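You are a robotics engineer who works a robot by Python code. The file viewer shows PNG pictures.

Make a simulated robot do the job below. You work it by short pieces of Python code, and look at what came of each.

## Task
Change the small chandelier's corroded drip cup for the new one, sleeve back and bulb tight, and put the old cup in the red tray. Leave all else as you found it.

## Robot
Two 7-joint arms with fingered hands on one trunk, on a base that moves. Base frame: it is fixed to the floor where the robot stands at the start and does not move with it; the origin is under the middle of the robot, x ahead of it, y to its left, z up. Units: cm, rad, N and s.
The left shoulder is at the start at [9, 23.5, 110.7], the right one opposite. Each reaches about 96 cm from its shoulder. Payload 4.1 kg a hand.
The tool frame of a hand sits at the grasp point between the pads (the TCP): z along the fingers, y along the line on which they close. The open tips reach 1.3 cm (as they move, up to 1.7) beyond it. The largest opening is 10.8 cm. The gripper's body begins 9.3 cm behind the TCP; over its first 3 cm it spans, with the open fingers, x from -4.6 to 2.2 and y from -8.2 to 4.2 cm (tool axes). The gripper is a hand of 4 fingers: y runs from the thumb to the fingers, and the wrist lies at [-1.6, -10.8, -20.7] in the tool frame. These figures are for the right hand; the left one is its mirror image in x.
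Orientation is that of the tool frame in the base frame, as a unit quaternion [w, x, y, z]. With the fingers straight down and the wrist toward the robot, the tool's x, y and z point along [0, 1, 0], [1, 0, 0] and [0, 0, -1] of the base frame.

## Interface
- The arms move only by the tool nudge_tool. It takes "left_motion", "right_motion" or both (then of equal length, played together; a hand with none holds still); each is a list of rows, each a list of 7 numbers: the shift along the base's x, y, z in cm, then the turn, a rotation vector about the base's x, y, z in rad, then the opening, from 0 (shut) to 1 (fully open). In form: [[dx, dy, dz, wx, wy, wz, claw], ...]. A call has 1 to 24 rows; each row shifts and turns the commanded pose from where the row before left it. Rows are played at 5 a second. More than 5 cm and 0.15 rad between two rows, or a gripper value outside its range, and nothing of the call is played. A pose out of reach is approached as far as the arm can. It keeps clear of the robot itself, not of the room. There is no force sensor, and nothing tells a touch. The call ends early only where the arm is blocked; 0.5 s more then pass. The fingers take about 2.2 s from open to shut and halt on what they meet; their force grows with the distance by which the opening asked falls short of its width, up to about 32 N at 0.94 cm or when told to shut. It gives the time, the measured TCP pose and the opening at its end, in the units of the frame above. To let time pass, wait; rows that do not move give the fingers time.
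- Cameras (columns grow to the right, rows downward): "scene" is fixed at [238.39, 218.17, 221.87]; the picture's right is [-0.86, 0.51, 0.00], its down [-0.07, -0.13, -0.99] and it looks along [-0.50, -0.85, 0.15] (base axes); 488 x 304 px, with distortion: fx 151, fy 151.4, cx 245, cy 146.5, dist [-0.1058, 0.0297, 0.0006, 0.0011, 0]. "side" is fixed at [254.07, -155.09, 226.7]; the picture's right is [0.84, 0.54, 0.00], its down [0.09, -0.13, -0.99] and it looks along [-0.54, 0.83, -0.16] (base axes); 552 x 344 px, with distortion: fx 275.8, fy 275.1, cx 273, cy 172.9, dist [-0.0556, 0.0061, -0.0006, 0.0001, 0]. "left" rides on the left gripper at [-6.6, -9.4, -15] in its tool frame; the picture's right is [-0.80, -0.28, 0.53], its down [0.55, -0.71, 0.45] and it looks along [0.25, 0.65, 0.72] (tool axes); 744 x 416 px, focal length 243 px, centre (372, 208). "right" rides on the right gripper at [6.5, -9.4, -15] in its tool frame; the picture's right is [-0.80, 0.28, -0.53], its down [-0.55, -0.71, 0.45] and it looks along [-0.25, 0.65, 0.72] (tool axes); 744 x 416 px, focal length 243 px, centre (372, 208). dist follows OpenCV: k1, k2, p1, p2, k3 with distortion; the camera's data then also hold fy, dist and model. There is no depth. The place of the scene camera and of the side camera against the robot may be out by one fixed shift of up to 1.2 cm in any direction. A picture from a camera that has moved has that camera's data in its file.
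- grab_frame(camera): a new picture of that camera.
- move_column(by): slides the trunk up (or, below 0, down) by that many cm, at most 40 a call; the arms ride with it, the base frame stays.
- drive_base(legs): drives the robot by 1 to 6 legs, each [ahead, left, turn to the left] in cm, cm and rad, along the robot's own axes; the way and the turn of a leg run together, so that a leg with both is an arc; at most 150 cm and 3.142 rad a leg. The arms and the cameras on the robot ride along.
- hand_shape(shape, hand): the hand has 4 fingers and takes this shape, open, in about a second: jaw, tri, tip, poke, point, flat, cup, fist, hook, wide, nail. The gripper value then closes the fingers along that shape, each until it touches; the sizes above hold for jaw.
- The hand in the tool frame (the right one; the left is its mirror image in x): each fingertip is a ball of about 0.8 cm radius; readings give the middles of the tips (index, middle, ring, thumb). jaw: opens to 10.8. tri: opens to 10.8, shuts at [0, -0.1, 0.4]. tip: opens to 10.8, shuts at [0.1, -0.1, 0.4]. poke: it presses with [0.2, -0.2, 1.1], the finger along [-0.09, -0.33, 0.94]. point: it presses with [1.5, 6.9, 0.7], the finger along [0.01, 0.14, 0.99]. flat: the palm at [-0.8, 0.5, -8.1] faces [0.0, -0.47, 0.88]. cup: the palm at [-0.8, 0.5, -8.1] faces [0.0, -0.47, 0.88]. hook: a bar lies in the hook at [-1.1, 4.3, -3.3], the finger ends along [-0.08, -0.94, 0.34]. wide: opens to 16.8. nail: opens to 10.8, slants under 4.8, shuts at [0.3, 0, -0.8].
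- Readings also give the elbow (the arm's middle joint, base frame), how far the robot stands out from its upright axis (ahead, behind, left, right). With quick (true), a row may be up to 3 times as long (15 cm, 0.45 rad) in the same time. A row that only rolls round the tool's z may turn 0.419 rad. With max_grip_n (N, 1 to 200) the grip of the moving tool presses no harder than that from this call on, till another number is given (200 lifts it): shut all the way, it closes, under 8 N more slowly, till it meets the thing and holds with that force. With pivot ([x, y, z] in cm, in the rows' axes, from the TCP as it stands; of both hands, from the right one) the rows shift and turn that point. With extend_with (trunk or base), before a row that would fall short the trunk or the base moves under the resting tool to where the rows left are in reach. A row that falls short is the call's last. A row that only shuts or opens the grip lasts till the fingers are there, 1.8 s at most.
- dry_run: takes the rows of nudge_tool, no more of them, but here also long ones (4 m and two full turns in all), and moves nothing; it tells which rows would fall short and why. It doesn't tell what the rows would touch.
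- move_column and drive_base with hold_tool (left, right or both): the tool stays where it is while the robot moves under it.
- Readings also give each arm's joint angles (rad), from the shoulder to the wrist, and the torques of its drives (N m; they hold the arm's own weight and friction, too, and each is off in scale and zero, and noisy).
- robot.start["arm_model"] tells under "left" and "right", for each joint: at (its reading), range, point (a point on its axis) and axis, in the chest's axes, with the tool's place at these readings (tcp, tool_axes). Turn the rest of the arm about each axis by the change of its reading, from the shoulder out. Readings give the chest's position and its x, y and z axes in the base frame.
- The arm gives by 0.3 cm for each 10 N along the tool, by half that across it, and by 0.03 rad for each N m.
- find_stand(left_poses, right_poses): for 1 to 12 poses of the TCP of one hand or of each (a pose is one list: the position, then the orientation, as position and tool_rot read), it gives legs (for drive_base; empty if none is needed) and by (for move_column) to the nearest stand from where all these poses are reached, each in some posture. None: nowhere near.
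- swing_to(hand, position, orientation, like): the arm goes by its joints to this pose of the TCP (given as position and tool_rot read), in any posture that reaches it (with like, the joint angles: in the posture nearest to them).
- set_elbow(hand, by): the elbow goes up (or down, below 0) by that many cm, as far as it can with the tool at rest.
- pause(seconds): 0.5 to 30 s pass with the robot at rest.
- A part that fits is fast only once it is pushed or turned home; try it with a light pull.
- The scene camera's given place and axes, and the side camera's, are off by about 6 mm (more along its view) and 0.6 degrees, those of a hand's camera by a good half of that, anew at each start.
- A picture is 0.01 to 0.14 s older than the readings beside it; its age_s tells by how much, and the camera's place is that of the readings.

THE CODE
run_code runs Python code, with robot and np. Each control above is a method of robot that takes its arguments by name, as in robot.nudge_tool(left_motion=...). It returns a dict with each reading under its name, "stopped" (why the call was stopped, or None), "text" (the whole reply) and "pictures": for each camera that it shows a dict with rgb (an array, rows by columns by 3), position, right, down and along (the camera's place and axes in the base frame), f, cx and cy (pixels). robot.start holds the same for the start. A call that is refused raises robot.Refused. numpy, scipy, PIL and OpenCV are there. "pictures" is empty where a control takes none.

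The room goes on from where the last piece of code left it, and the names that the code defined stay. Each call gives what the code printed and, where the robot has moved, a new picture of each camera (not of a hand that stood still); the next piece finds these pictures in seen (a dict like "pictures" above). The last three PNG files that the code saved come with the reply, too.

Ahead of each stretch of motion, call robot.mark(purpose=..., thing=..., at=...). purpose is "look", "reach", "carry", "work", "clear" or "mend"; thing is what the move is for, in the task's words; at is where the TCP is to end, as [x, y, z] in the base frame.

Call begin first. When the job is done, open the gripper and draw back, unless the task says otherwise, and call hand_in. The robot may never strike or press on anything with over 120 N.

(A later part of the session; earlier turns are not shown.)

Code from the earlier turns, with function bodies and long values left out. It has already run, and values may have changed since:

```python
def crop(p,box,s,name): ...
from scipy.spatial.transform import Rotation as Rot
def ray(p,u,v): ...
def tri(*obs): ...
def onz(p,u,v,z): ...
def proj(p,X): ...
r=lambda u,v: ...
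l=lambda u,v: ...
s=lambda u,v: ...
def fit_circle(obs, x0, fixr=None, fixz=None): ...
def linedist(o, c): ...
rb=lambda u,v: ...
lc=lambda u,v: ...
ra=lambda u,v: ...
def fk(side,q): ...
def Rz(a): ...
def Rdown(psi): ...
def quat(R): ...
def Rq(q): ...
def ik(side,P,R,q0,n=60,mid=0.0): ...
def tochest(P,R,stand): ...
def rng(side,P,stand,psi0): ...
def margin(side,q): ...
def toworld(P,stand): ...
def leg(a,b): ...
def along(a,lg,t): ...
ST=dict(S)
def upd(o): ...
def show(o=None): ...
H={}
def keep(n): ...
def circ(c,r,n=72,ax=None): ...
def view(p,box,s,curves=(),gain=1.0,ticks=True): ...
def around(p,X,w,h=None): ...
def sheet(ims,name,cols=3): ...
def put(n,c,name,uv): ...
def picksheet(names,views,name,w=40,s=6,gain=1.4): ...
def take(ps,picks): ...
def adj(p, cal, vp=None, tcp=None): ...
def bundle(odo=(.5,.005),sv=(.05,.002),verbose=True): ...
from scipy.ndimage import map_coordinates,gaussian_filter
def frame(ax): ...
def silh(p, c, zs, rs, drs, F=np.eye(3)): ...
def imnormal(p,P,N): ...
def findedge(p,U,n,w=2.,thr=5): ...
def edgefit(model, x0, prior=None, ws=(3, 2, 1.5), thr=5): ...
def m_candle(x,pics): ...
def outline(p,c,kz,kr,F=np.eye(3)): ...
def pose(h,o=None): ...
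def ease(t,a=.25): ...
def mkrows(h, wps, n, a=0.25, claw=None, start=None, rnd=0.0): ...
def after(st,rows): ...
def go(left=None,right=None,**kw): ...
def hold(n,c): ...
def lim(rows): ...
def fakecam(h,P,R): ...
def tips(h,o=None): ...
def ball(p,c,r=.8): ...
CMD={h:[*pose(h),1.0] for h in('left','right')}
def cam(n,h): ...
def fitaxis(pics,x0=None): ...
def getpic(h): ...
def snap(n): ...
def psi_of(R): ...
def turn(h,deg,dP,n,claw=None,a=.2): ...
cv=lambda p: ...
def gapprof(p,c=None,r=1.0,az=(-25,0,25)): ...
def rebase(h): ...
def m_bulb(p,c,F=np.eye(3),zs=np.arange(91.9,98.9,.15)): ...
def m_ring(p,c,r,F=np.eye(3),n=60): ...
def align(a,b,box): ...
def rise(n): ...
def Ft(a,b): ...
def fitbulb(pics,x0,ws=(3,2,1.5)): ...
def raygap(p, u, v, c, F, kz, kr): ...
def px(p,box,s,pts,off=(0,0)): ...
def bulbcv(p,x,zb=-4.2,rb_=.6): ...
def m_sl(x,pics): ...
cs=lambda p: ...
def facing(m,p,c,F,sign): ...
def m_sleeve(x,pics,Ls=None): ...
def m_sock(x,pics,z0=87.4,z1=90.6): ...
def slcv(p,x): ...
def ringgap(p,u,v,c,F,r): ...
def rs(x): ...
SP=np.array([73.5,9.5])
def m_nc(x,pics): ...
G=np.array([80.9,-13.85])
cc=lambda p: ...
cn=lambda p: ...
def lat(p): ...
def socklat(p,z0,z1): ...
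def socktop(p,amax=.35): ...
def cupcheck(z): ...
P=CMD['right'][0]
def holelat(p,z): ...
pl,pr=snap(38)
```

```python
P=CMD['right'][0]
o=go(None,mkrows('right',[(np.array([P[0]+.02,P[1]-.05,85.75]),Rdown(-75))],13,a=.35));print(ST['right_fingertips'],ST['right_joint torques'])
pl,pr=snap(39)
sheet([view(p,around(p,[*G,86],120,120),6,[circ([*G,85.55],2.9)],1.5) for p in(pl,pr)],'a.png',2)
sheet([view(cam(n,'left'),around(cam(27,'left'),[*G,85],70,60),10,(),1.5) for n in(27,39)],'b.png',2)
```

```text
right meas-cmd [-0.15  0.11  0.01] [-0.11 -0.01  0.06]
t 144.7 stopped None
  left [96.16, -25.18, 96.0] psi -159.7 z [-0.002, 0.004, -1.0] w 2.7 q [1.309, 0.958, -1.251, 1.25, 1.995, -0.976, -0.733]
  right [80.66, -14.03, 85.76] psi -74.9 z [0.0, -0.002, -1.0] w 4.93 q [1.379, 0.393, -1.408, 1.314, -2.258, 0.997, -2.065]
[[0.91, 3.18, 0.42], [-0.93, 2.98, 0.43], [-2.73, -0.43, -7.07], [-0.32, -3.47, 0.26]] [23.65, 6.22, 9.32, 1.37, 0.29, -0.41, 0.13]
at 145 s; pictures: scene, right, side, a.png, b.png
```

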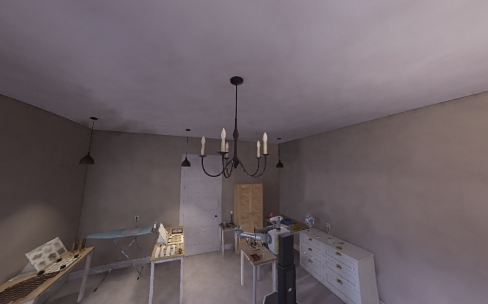

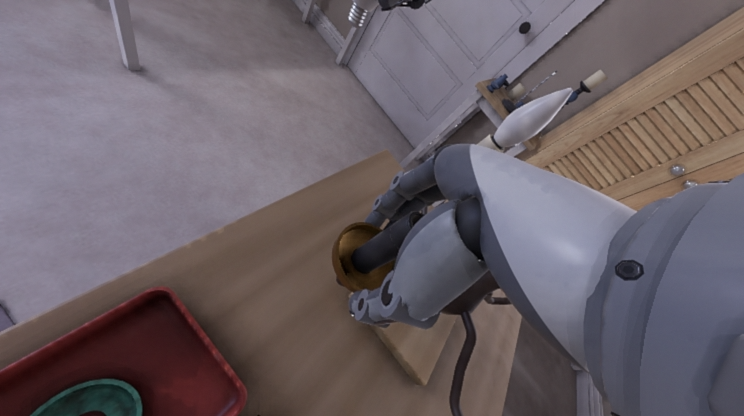

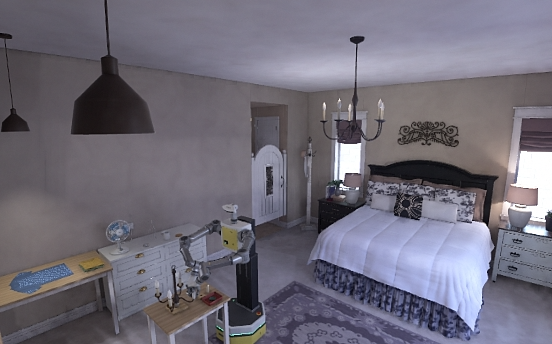

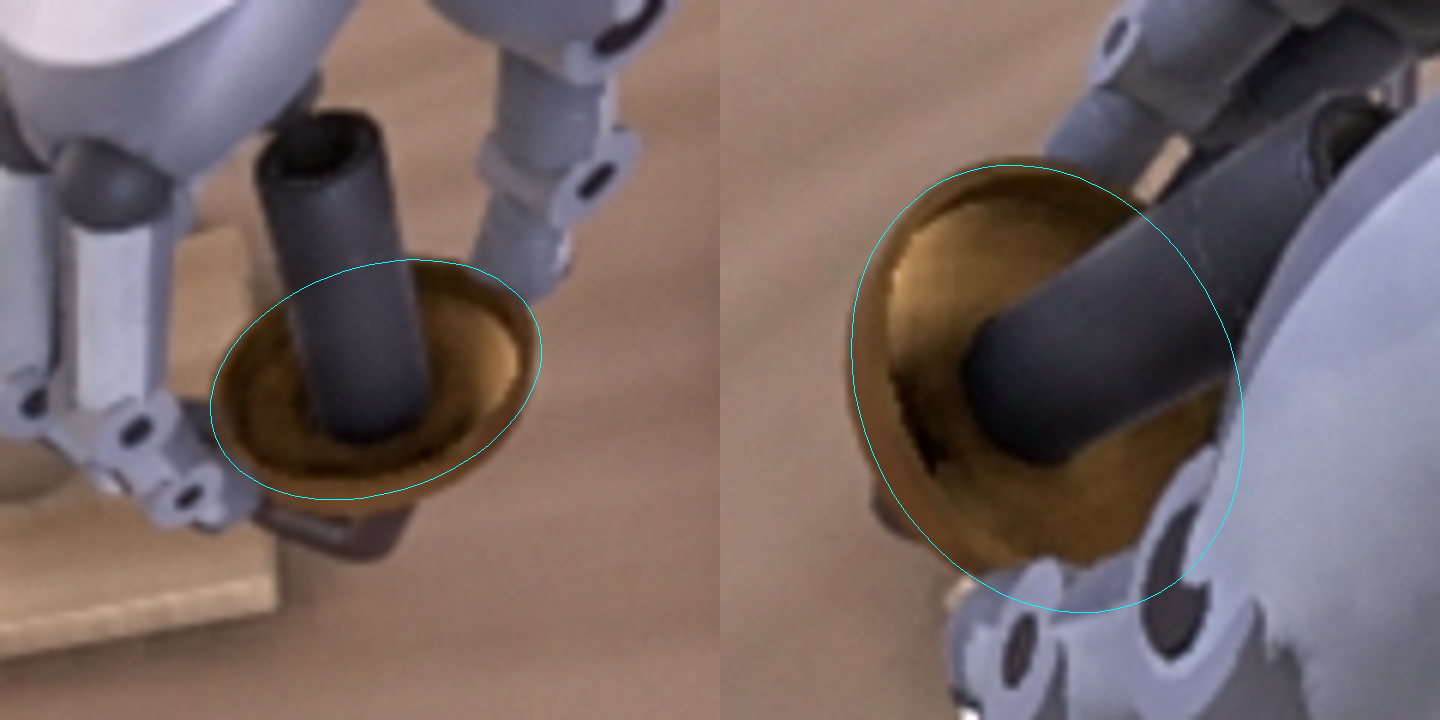

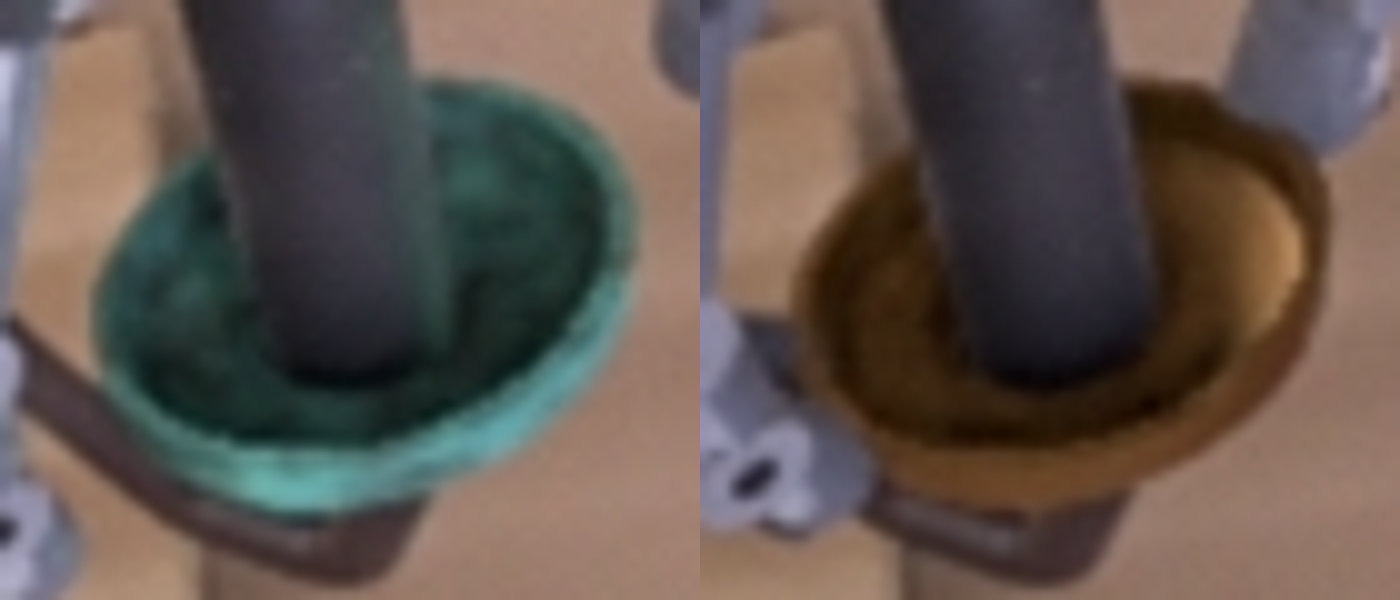

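```python
xs2,e,n=edgefit(lambda x:[m for k in(26,32,34,35) for m in m_sl(x,[cam(k,'right')])],[*SP,78.6,1.05,1.32],ws=(2.5,1.5));print(xs2,e,n)
print(edgefit(lambda x:m_sl(x,[cam(26,'right')]),[*SP,78.6,1.05,1.32],lambda x:(x[2:3]-78.65)/.03,ws=(2.5,1.5)))
SP2=xs2[:2]
robot.mark(purpose='clear',thing='new drip cup',at=[*map(float,G),95.])
o=go(None,hold(1,.66))
P=CMD['right'][0]
robot.mark(purpose='reach',thing='sleeve',at=[*map(float,SP2),77.5])
rr=mkrows('right',[([P[0],P[1],95.5],Rdown(-75)),([77.5,-3,95],Rdown(-78)),([*SP2,84],Rdown(-85)),([*SP2,77.4],Rdown(-85))],24,a=.25,rnd=2.5,claw=[.66]*8+list(np.linspace(.64,.45,8))+[.45]*8);print(lim(rr))
t=robot.dry_run(right_motion=rr)['text'];print(t)
if t.startswith('every'):
    o=go(None,rr);print(ST['right_fingertips'],ST['right_joint torques'])
    pl,pr=snap(40)
    sheet([view(p,around(p,[*SP2,75.5],110,110),6,[circ([*SP2,71.85],1.3),circ([*SP2,78.65],1.05)],1.3) for p in(pl,pr)],'a.png',2)
    sheet([view(p,around(p,[*G,87],80,90),8,[circ([*G,85.55],2.9)],1.5) for p in(pl,pr)],'b.png',2)
```

```text
[73.4   9.45 78.37  1.07  1.33] 0.35400220740780264 326
(array([73.45,  9.62, 78.65,  1.05,  1.29]), np.float64(0.07982841325073843), 88)
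right meas-cmd [-0.16  0.1  -0.06] [-0.11 -0.01  0.06]
t 146.4 stopped None
  left [96.16, -25.18, 96.0] psi -159.7 z [-0.002, 0.004, -1.0] w 2.69 q [1.309, 0.958, -1.251, 1.25, 1.995, -0.976, -0.733]
  right [80.65, -14.04, 85.69] psi -74.9 z [0.0, -0.002, -1.0] w 7.19 q [1.379, 0.391, -1.408, 1.312, -2.26, 0.997, -2.065]
(np.float64(2.51), np.float64(0.018))
every row is in reach
right fingertips at the last pose, as now bent (base frame): [[74.6, 5.3, 76.9], [72.7, 5.0, 76.9], [70.5, 10.1, 83.3], [72.4, 13.8, 77.0]]
right meas-cmd [-0.24  0.   -0.07] [ 0.12 -0.22  0.04]
t 151.7 stopped None
  left [96.15, -25.17, 96.0] psi -159.7 z [-0.002, 0.004, -1.0] w 2.79 q [1.318, 0.958, -1.267, 1.244, 2.009, -0.97, -0.74]
  right [73.16, 9.45, 77.33] psi -85.0 z [0.004, 0.002, -1.0] w 4.82 q [1.192, 0.499, -1.614, 2.07, -2.688, 1.475, -1.332]
[[0.94, 3.25, 0.47], [-1.04, 3.18, 0.41], [-2.64, -0.81, -5.83], [-0.36, -3.22, 0.27]] [17.44, 3.9, 8.28, 3.7, -0.12, 0.19, 0.07]
at 152 s; pictures: scene, right, side, a.png, b.png
```

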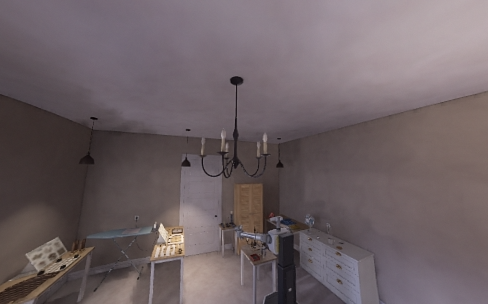

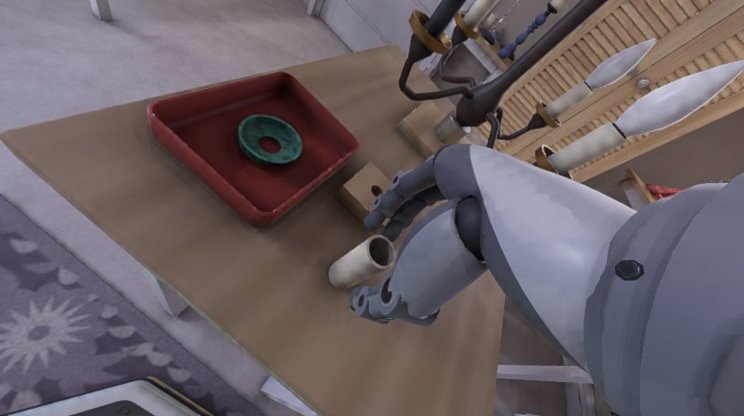

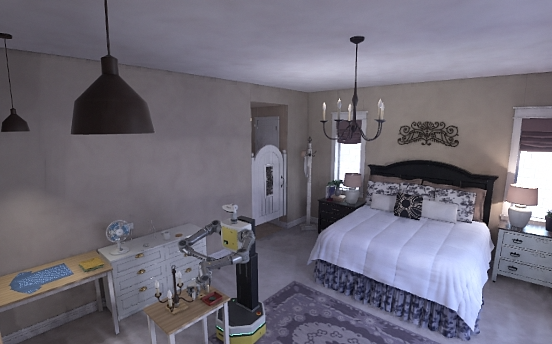

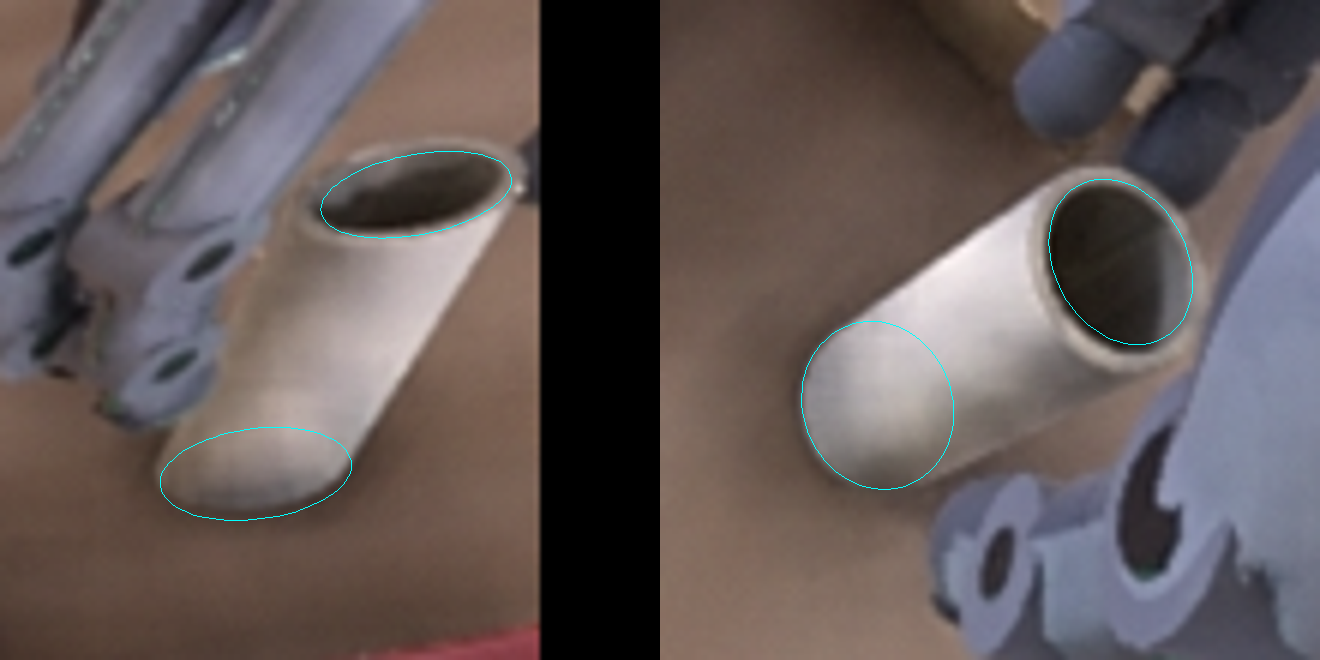

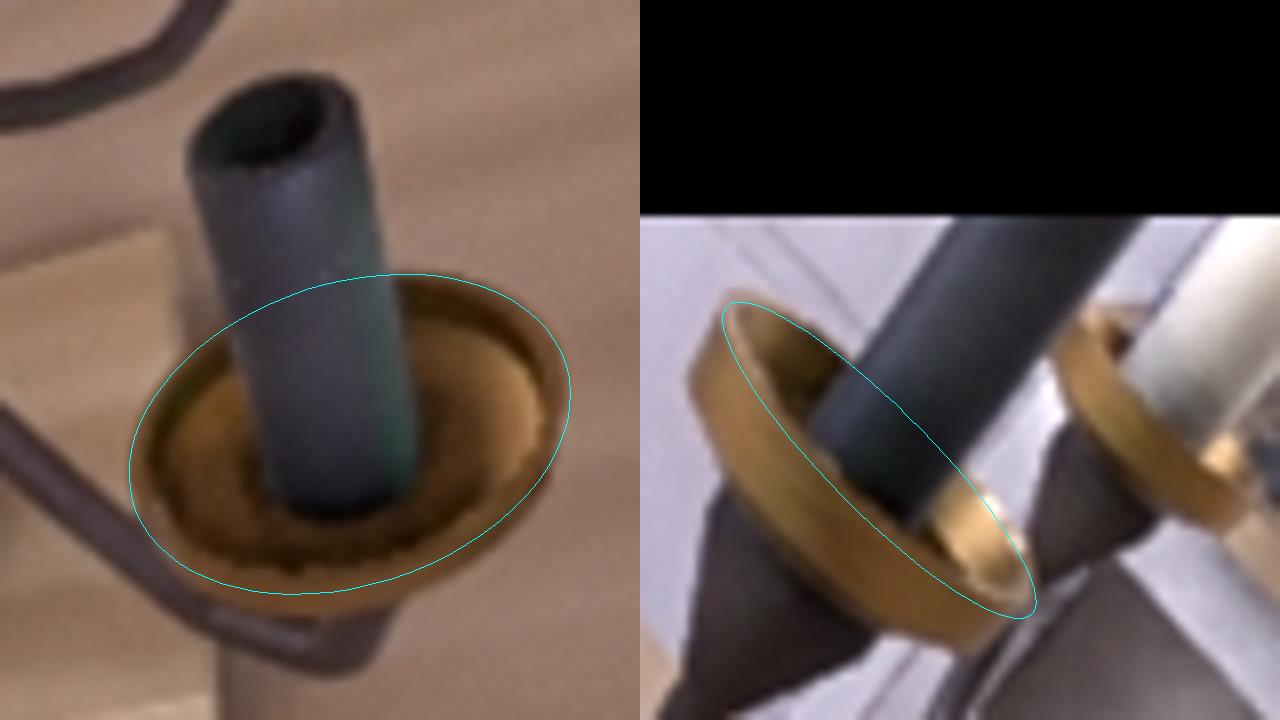

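```python
def sl_tool(n,ztool):
    p=cam(n,'right');P,R=pose('right',H[n]['st'])
    x,e,k=edgefit(lambda x:[m_ring(p,P+R@[x[0],x[1],ztool],1.05,R)],[0,0],ws=(3,2,1.5));return x,e
print('gripped',sl_tool(25,-1.3),'now',sl_tool(40,-1.3))
d=pose('right')[1][:2,:2]@(sl_tool(40,-1.3)[0]-sl_tool(25,-1.3)[0]);print(d)
o=go(None,[[float(d[0]),float(d[1]),0,0,0,0,.36]]+hold(1,0),max_grip_n=7);print(ST['right_fingertips'])
pl,pr=snap(41)
sheet([view(p,around(p,[*SP2,75.5],110,110),6,[circ([*SP2,71.85],1.3),circ([*SP2,78.65],1.05)],1.3) for p in(pl,pr)],'a.png',2)
```

```text
gripped (array([0.08, 0.06]), np.float64(0.16528652716291756)) now (array([ 0.24, -0.08]), np.float64(0.14103981333364282))
[0.15 0.15]
right meas-cmd [-0.11  0.04 -0.13] [ 0.12 -0.22  0.04]
t 154.5 stopped None
  left [96.15, -25.17, 95.99] psi -159.7 z [-0.002, 0.004, -1.0] w 2.8 q [1.318, 0.958, -1.267, 1.244, 2.009, -0.97, -0.74]
  right [73.44, 9.64, 77.27] psi -85.0 z [0.004, 0.002, -1.0] w 1.95 q [1.192, 0.496, -1.616, 2.07, -2.69, 1.48, -1.328]
[[0.99, 1.59, 0.35], [-0.99, 1.55, 0.45], [-2.67, -0.66, -6.95], [-0.11, -1.91, 0.25]]
at 155 s; pictures: scene, right, side, a.png
```

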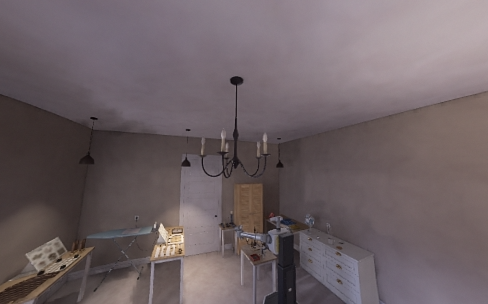

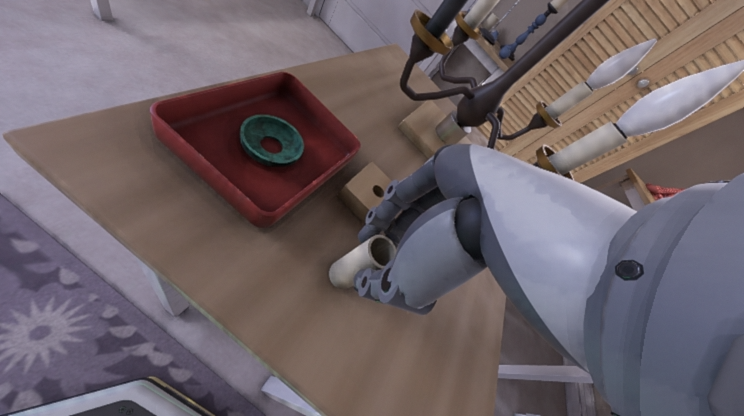

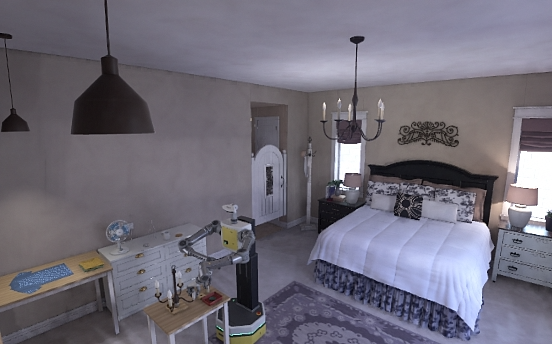

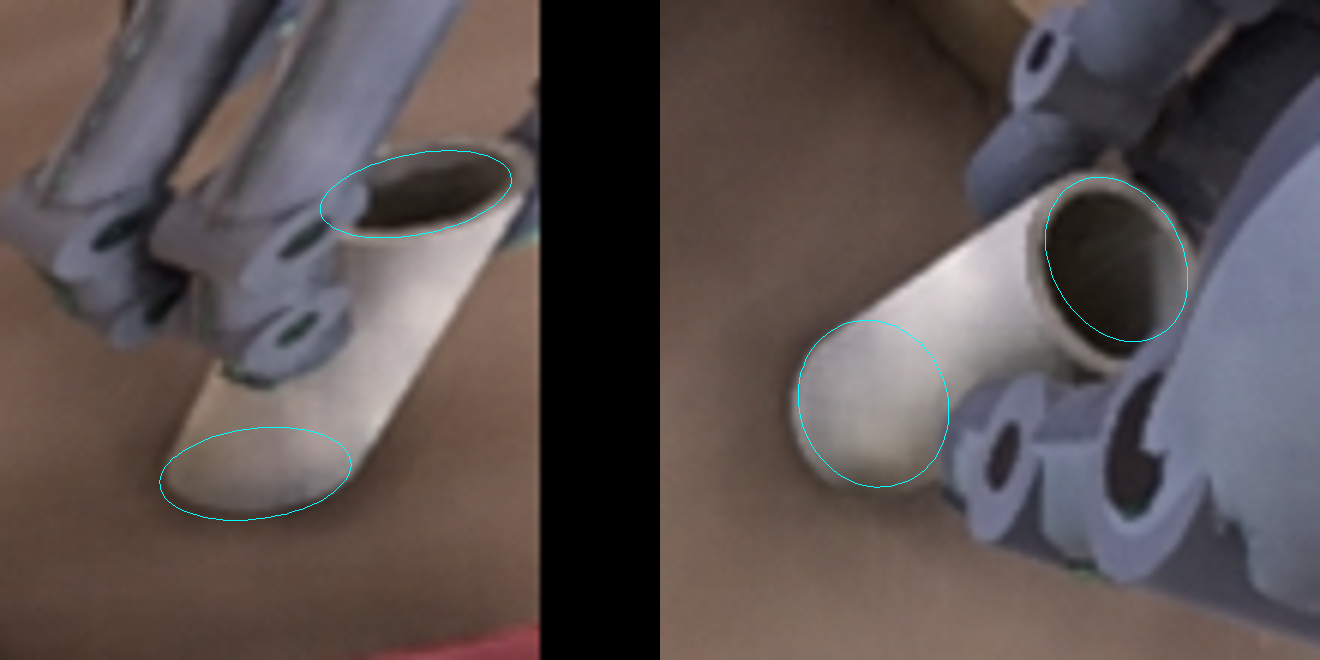

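```python
robot.mark(purpose='carry',thing='sleeve onto the socket',at=[*map(float,G),90.1])
P=CMD['right'][0];T=G+[-.08,-.15]
rr=mkrows('right',[(P+[0,0,7],Rdown(-85)),([78.5,-5,99.6],Rdown(-77)),([*T,99.6],Rdown(-75)),([*T,97.5],Rdown(-75))],24,a=.35,rnd=1.8);print(lim(rr))
t=robot.dry_run(right_motion=rr)['text'];print(t)
if t.startswith('every'):
    o=go(None,rr);print(ST['right_fingertips'],ST['right_joint torques'])
    pl,pr=snap(42)
    sheet([view(p,around(p,[*G,93.5],110,140),7,(),1.4) for p in(pl,pr)],'a.png',2)
```

```text
(np.float64(2.57), np.float64(0.017))
every row is in reach
right fingertips at the last pose, as now bent (base frame): [[82.1, -15.2, 97.0], [80.2, -15.6, 97.0], [78.0, -14.2, 104.4], [80.2, -12.1, 97.1]]
right meas-cmd [-0.13  0.    0.07] [ 0.04 -0.34 -0.05]
t 160.6 stopped None
  left [96.15, -25.17, 96.0] psi -159.7 z [-0.002, 0.004, -1.0] w 2.72 q [1.323, 0.962, -1.267, 1.251, 2.009, -0.972, -0.735]
  right [80.69, -14.0, 97.57] psi -75.1 z [0.006, 0.001, -1.0] w 1.94 q [1.534, 0.478, -1.332, 1.401, -2.084, 1.122, -2.117]
[[0.99, 1.59, 0.35], [-1.01, 1.53, 0.4], [-2.8, -0.47, -6.95], [-0.11, -1.86, 0.26]] [23.69, 7.67, 10.45, -0.16, 0.34, -0.4, 0.02]
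at 161 s; pictures: scene, right, side, a.png
```

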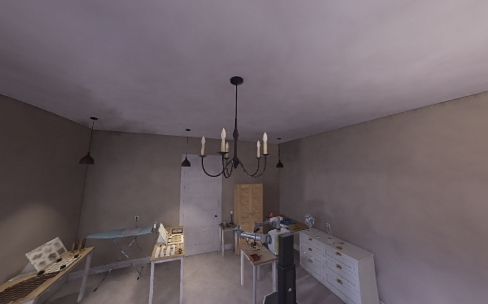

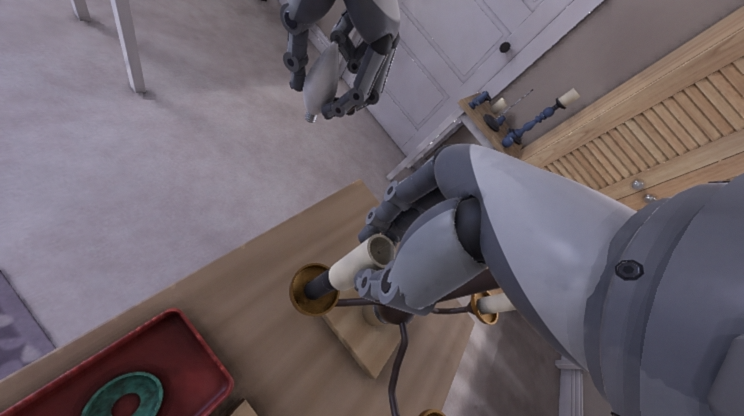

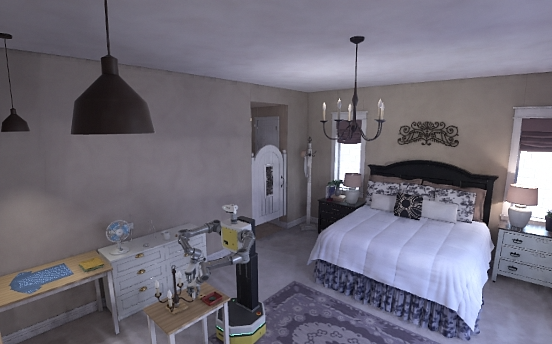

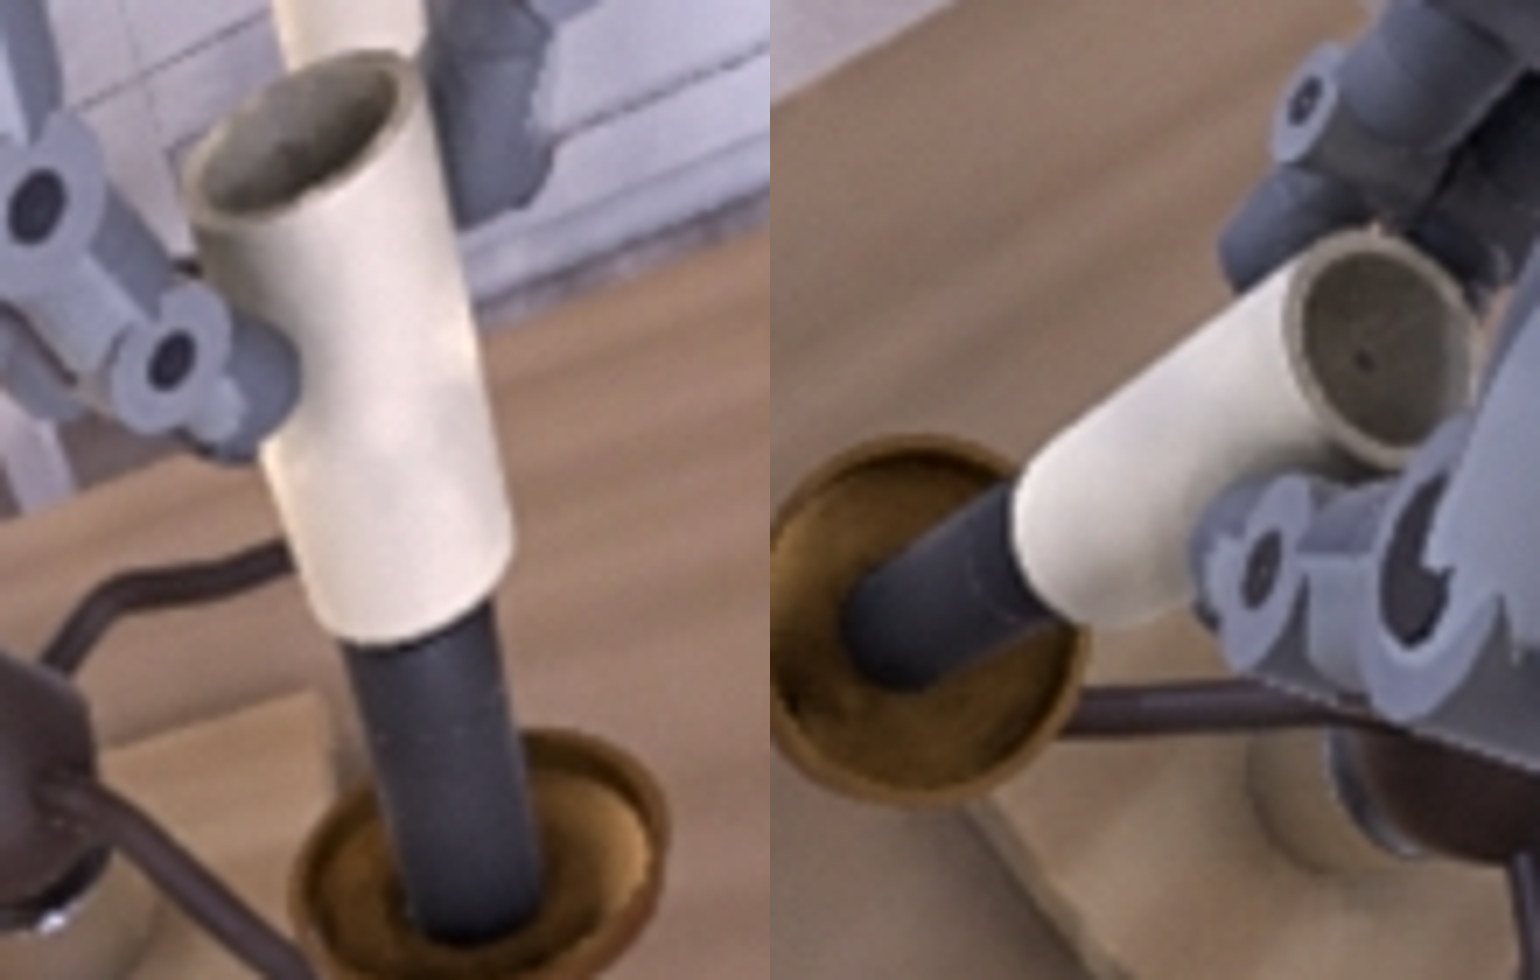

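```python
def sleevecheck(zb,socz=(87.3,90.2)):
    A=[];b=[];t=[];ims=[]
    for p in(pl,pr):
        n,w=lat(p);s_=socklat(p,*socz)
        def m(x):
            cb=np.array([*(G+x[0]*n),x[2]]);ct=np.array([*(G+x[1]*n),x[3]]);F=frame(ct-cb);zz=np.arange(.2,2.8 if p is pl else 1.2,.1);z2=np.arange(.2,4.3,.1)
            p_,P,N,ok=facing(m_ring(p,cb,x[4],F,90),p,cb,F,1)
            s2=silh(p,cb,z2,x[4]+0*z2,0*z2,F);side=(s2[0][:,:2]-G)@n;vis=(side<0) if p is pl else (side>0)
            return [(p_,P,N,ok),m_ring(p,ct,x[5],F),(p,*silh(p,cb,zz,x[4]+0*zz,0*zz,F)),(p,s2[0],s2[1],s2[2]&vis)]
        x,e,k=edgefit(m,[0,0,zb,zb+6.75,1.3,1.05],lambda x:(x[4:]-[1.3,1.05])/.05,ws=(3,2,1.5,1.2),thr=4)
        print(n,'socket',np.round(s_[0],3).tolist(),round(s_[1],2),'sleeve',np.round(x,3).tolist(),round(e,2))
        A.append(n);b.append(x[0]-s_[0][0]);t.append(x[1]-s_[0][0]);cs_=G+s_[0][0]*n
        ims.append(view(p,around(p,[*G,zb+1.5],100,130),7,outline(p,[*cs_,0],[84.6,91.45],[s_[0][1]]*2)+[circ([*cs_,91.45],s_[0][1]),circ([*(G+x[0]*n),x[2]],x[4]),circ([*(G+x[1]*n),x[3]],x[5])],1.4))
    print('foot',np.linalg.solve(A,b),'top',np.linalg.solve(A,t));sheet(ims,'a.png',2);return np.linalg.solve(A,b),np.linalg.solve(A,t)
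fo,to=sleevecheck(92.1)
```

```text
[-0.08 -1.  ] socket [0.0, 0.988] 0.23 sleeve [-0.051, 0.014, 92.157, 98.745, 1.298, 1.198] 0.22
[ 0.94 -0.34] socket [0.179, 1.067] 0.07 sleeve [-0.05, 0.135, 92.022, 98.804, 1.327, 1.027] 0.1
foot [-0.22  0.07] top [-0.05 -0.01]
at 161 s; pictures: a.png
```

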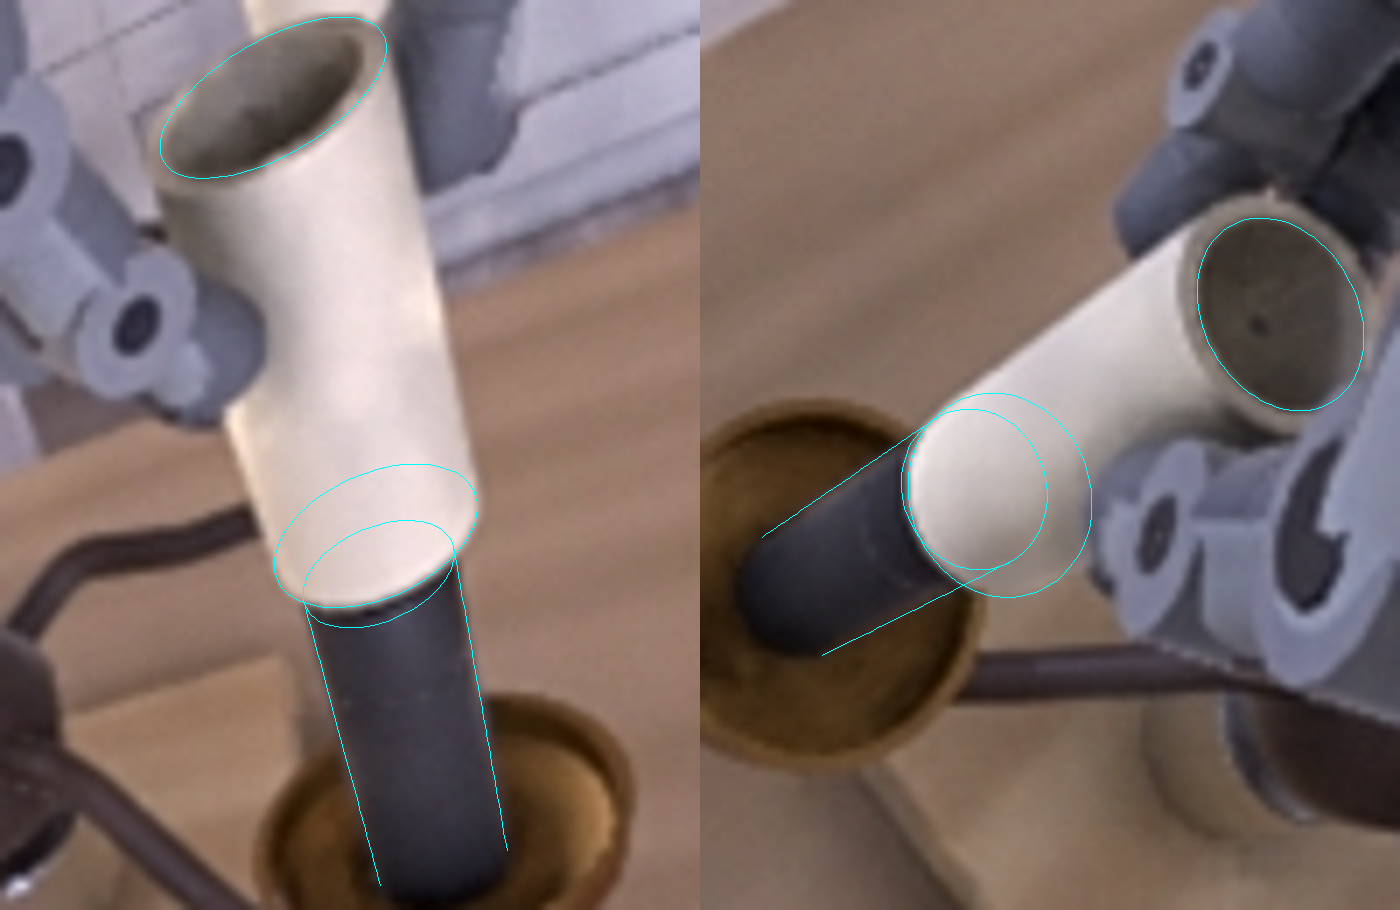

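```python
n,w=lat(pr)
for z in(88,89,89.8,90.4):
    s=np.arange(-1.4,1.45,.1);U=proj(pr,np.c_[G+s[:,None]*n,z+0*s])
    print(z,[int(v) for v in map_coordinates(pr['rgb'][...,0].astype(float)-pr['rgb'][...,2],[U[:,1]-.5,U[:,0]-.5],order=1)])
def socklat(p,z0,z1):
    n,w=lat(p);q=dict(p);a=p['rgb'].astype(float);q['rgb']=np.repeat((a[...,0]-a[...,2])[...,None],3,2)
    x,e,k=edgefit(lambda x:m_sock([*(G+x[0]*n),x[1]],[q],z0,z1),[0,.97],ws=(2,1.5),thr=3);return x,e,k
fo,to=sleevecheck(92.1)
```

```text
88 [29, 30, 30, 30, 28, 20, 10, 4, 0, -1, -1, -2, -2, -3, -3, -4, -5, -5, -5, -6, -6, -6, -7, -6, -4, 0, 8, 19, 29]
89 [23, 23, 24, 24, 23, 17, 9, 2, 0, 0, 0, 0, 0, -2, -2, -3, -3, -5, -5, -5, -6, -6, -6, -7, -6, -2, 7, 17, 24]
89.8 [35, 35, 32, 26, 18, 11, 8, 7, 8, 9, 8, 8, 8, 8, 7, 7, 7, 7, 6, 5, 4, 2, 0, -3, -4, -2, 4, 14, 23]
90.4 [26, 27, 25, 20, 15, 10, 10, 10, 10, 10, 10, 9, 9, 8, 8, 9, 8, 7, 6, 6, 6, 6, 5, 5, 5, 8, 16, 26, 31]
[-0.08 -1.  ] socket [0.002, 1.011] 0.24 sleeve [-0.051, 0.014, 92.157, 98.745, 1.298, 1.198] 0.22
numpy/_core/fromnumeric.py:3860: RuntimeWarning: Mean of empty slice.
  return _methods._mean(a, axis=axis, dtype=dtype,
numpy/_core/_methods.py:144: RuntimeWarning: invalid value encountered in scalar divide
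  ret = ret.dtype.type(ret / rcount)
[ 0.94 -0.34] socket [-2768708.137, -2759361.658] nan sleeve [-0.05, 0.135, 92.022, 98.804, 1.327, 1.027] 0.1
foot [2859908.41 -240320.02] top [2859908.58 -240320.1 ]
at 161 s; pictures: a.png
```

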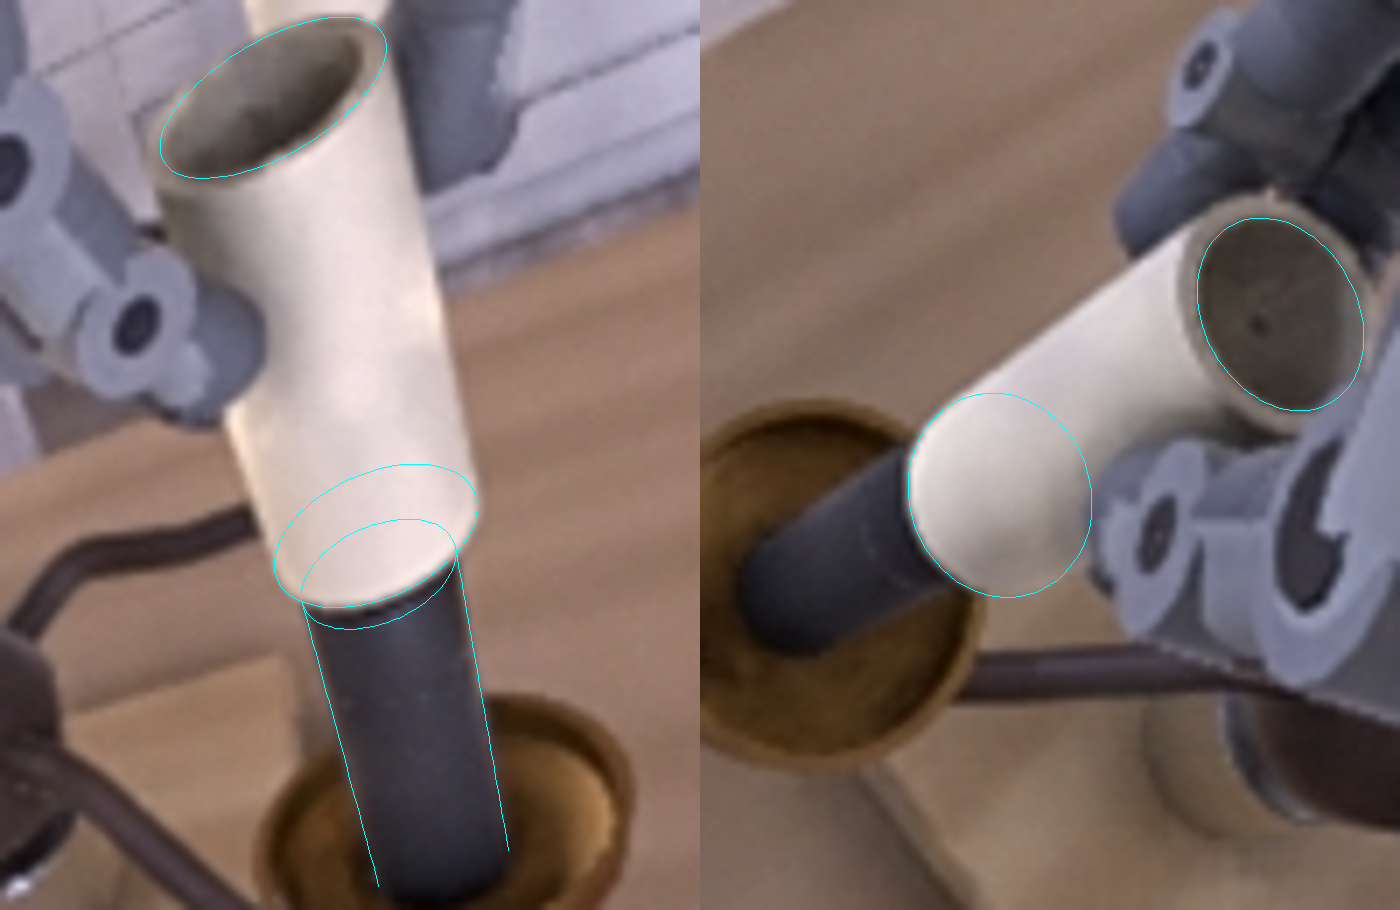

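```python
def socklat(p,z0,z1):
    n,w=lat(p);x,e,k=edgefit(lambda x:m_sock([*(G+x[0]*n),x[1]],[p],z0,z1),[0.05,1.],lambda x:(x-[0,1.])/[.5,.1],ws=(2.5,1.5),thr=3);return x,e,k
P,R,c=CMD['right'];RSL=Rot.from_rotvec([-.010,-.023,0]).as_matrix()@R
o=go(None,mkrows('right',[(P+[.09,-.01,-.33],RSL)],3,a=.4))
pl,pr=snap(43);fo,to=sleevecheck(91.77)
```

```text
right meas-cmd [-0.15  0.05 -0.1 ] [ 0.28  0.01 -0.05]
t 161.8 stopped None
  left [96.16, -25.18, 96.0] psi -159.7 z [-0.002, 0.004, -1.0] w 2.72 q [1.321, 0.962, -1.267, 1.251, 2.009, -0.972, -0.735]
  right [80.76, -13.96, 97.07] psi -75.1 z [0.023, -0.005, -1.0] w 1.88 q [1.524, 0.483, -1.332, 1.414, -2.1, 1.105, -2.1]
[-0.08 -1.  ] socket [-0.01, 0.992] 0.15 sleeve [0.02, -0.034, 91.449, 98.228, 1.321, 1.193] 0.16
[ 0.95 -0.33] socket [0.143, 1.052] 0.12 sleeve [0.152, 0.145, 91.962, 98.603, 1.317, 1.043] 0.07
foot [-0.   -0.03] top [0.01 0.02]
at 162 s; pictures: scene, right, side, a.png
```

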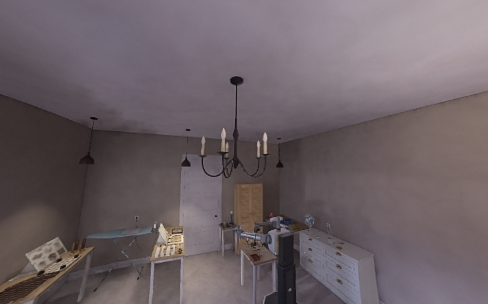

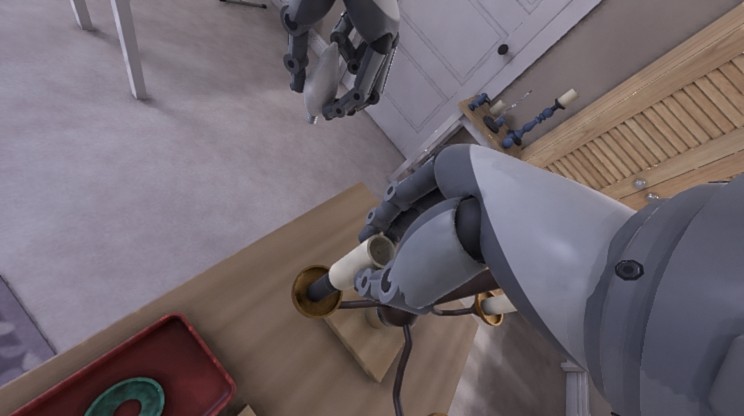

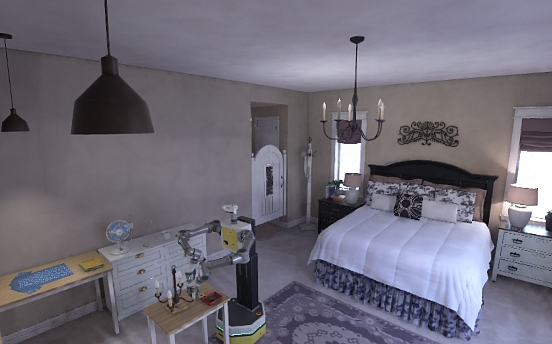

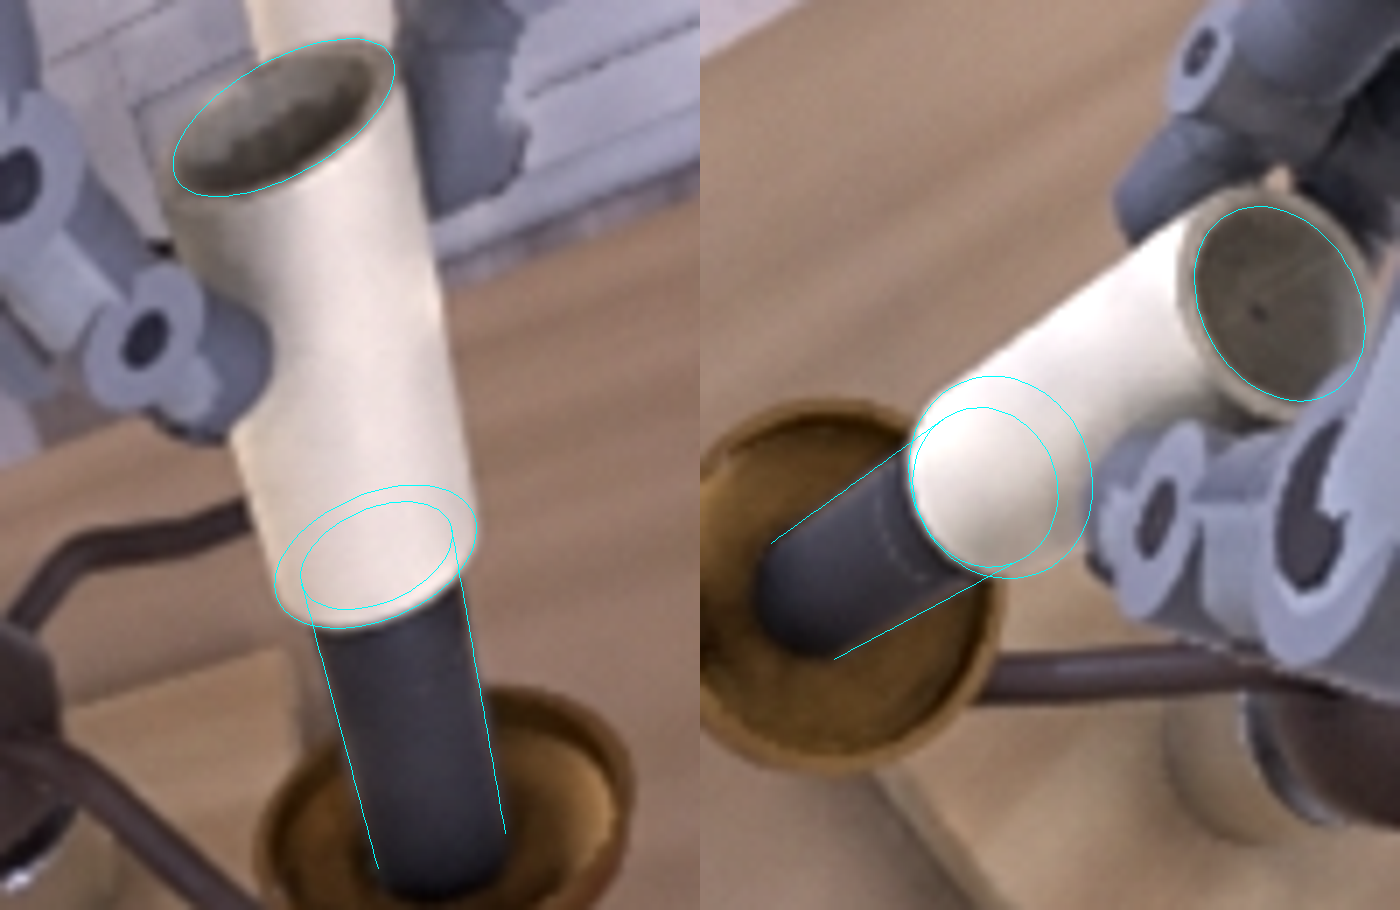

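```python
o=go(None,[[0,.01,-.15,0,0,0,0.]]+[[0,0,-.2,0,0,0,0.]]*5);print(ST['right_fingertips'],ST['right_joint torques'])
pl,pr=snap(44);fo,to=sleevecheck(90.55,(86.8,89))
print(sl_tool(43,-1.3),sl_tool(44,-1.3))
```

```text
right meas-cmd [-0.07  0.06 -0.04] [ 0.4   0.02 -0.05]
t 163.5 stopped None
  left [96.15, -25.18, 95.99] psi -159.7 z [-0.002, 0.004, -1.0] w 2.7 q [1.323, 0.962, -1.267, 1.251, 2.009, -0.972, -0.735]
  right [80.84, -13.94, 95.98] psi -75.1 z [0.023, -0.003, -1.0] w 1.95 q [1.51, 0.478, -1.34, 1.41, -2.117, 1.093, -2.091]
[[0.99, 1.59, 0.35], [-1.01, 1.53, 0.4], [-2.8, -0.47, -6.95], [-0.1, -1.9, 0.24]] [24.17, 7.0, 10.34, 0.93, 0.27, -0.36, 0.13]
[-0.09 -1.  ] socket [0.016, 1.055] 0.25 sleeve [-0.08, 0.056, 90.332, 97.024, 1.325, 1.064] 0.07
[ 0.95 -0.31] socket [0.054, 1.06] 0.12 sleeve [-0.02, 0.021, 90.365, 97.179, 1.336, 1.04] 0.09
foot [-0.05  0.1 ] top [-0.05 -0.04]
(array([ 0.  , -0.02]), np.float64(0.6042051811650784)) (array([ 0.17, -0.11]), np.float64(0.16738791197434263))
at 164 s; pictures: scene, right, side, a.png
```

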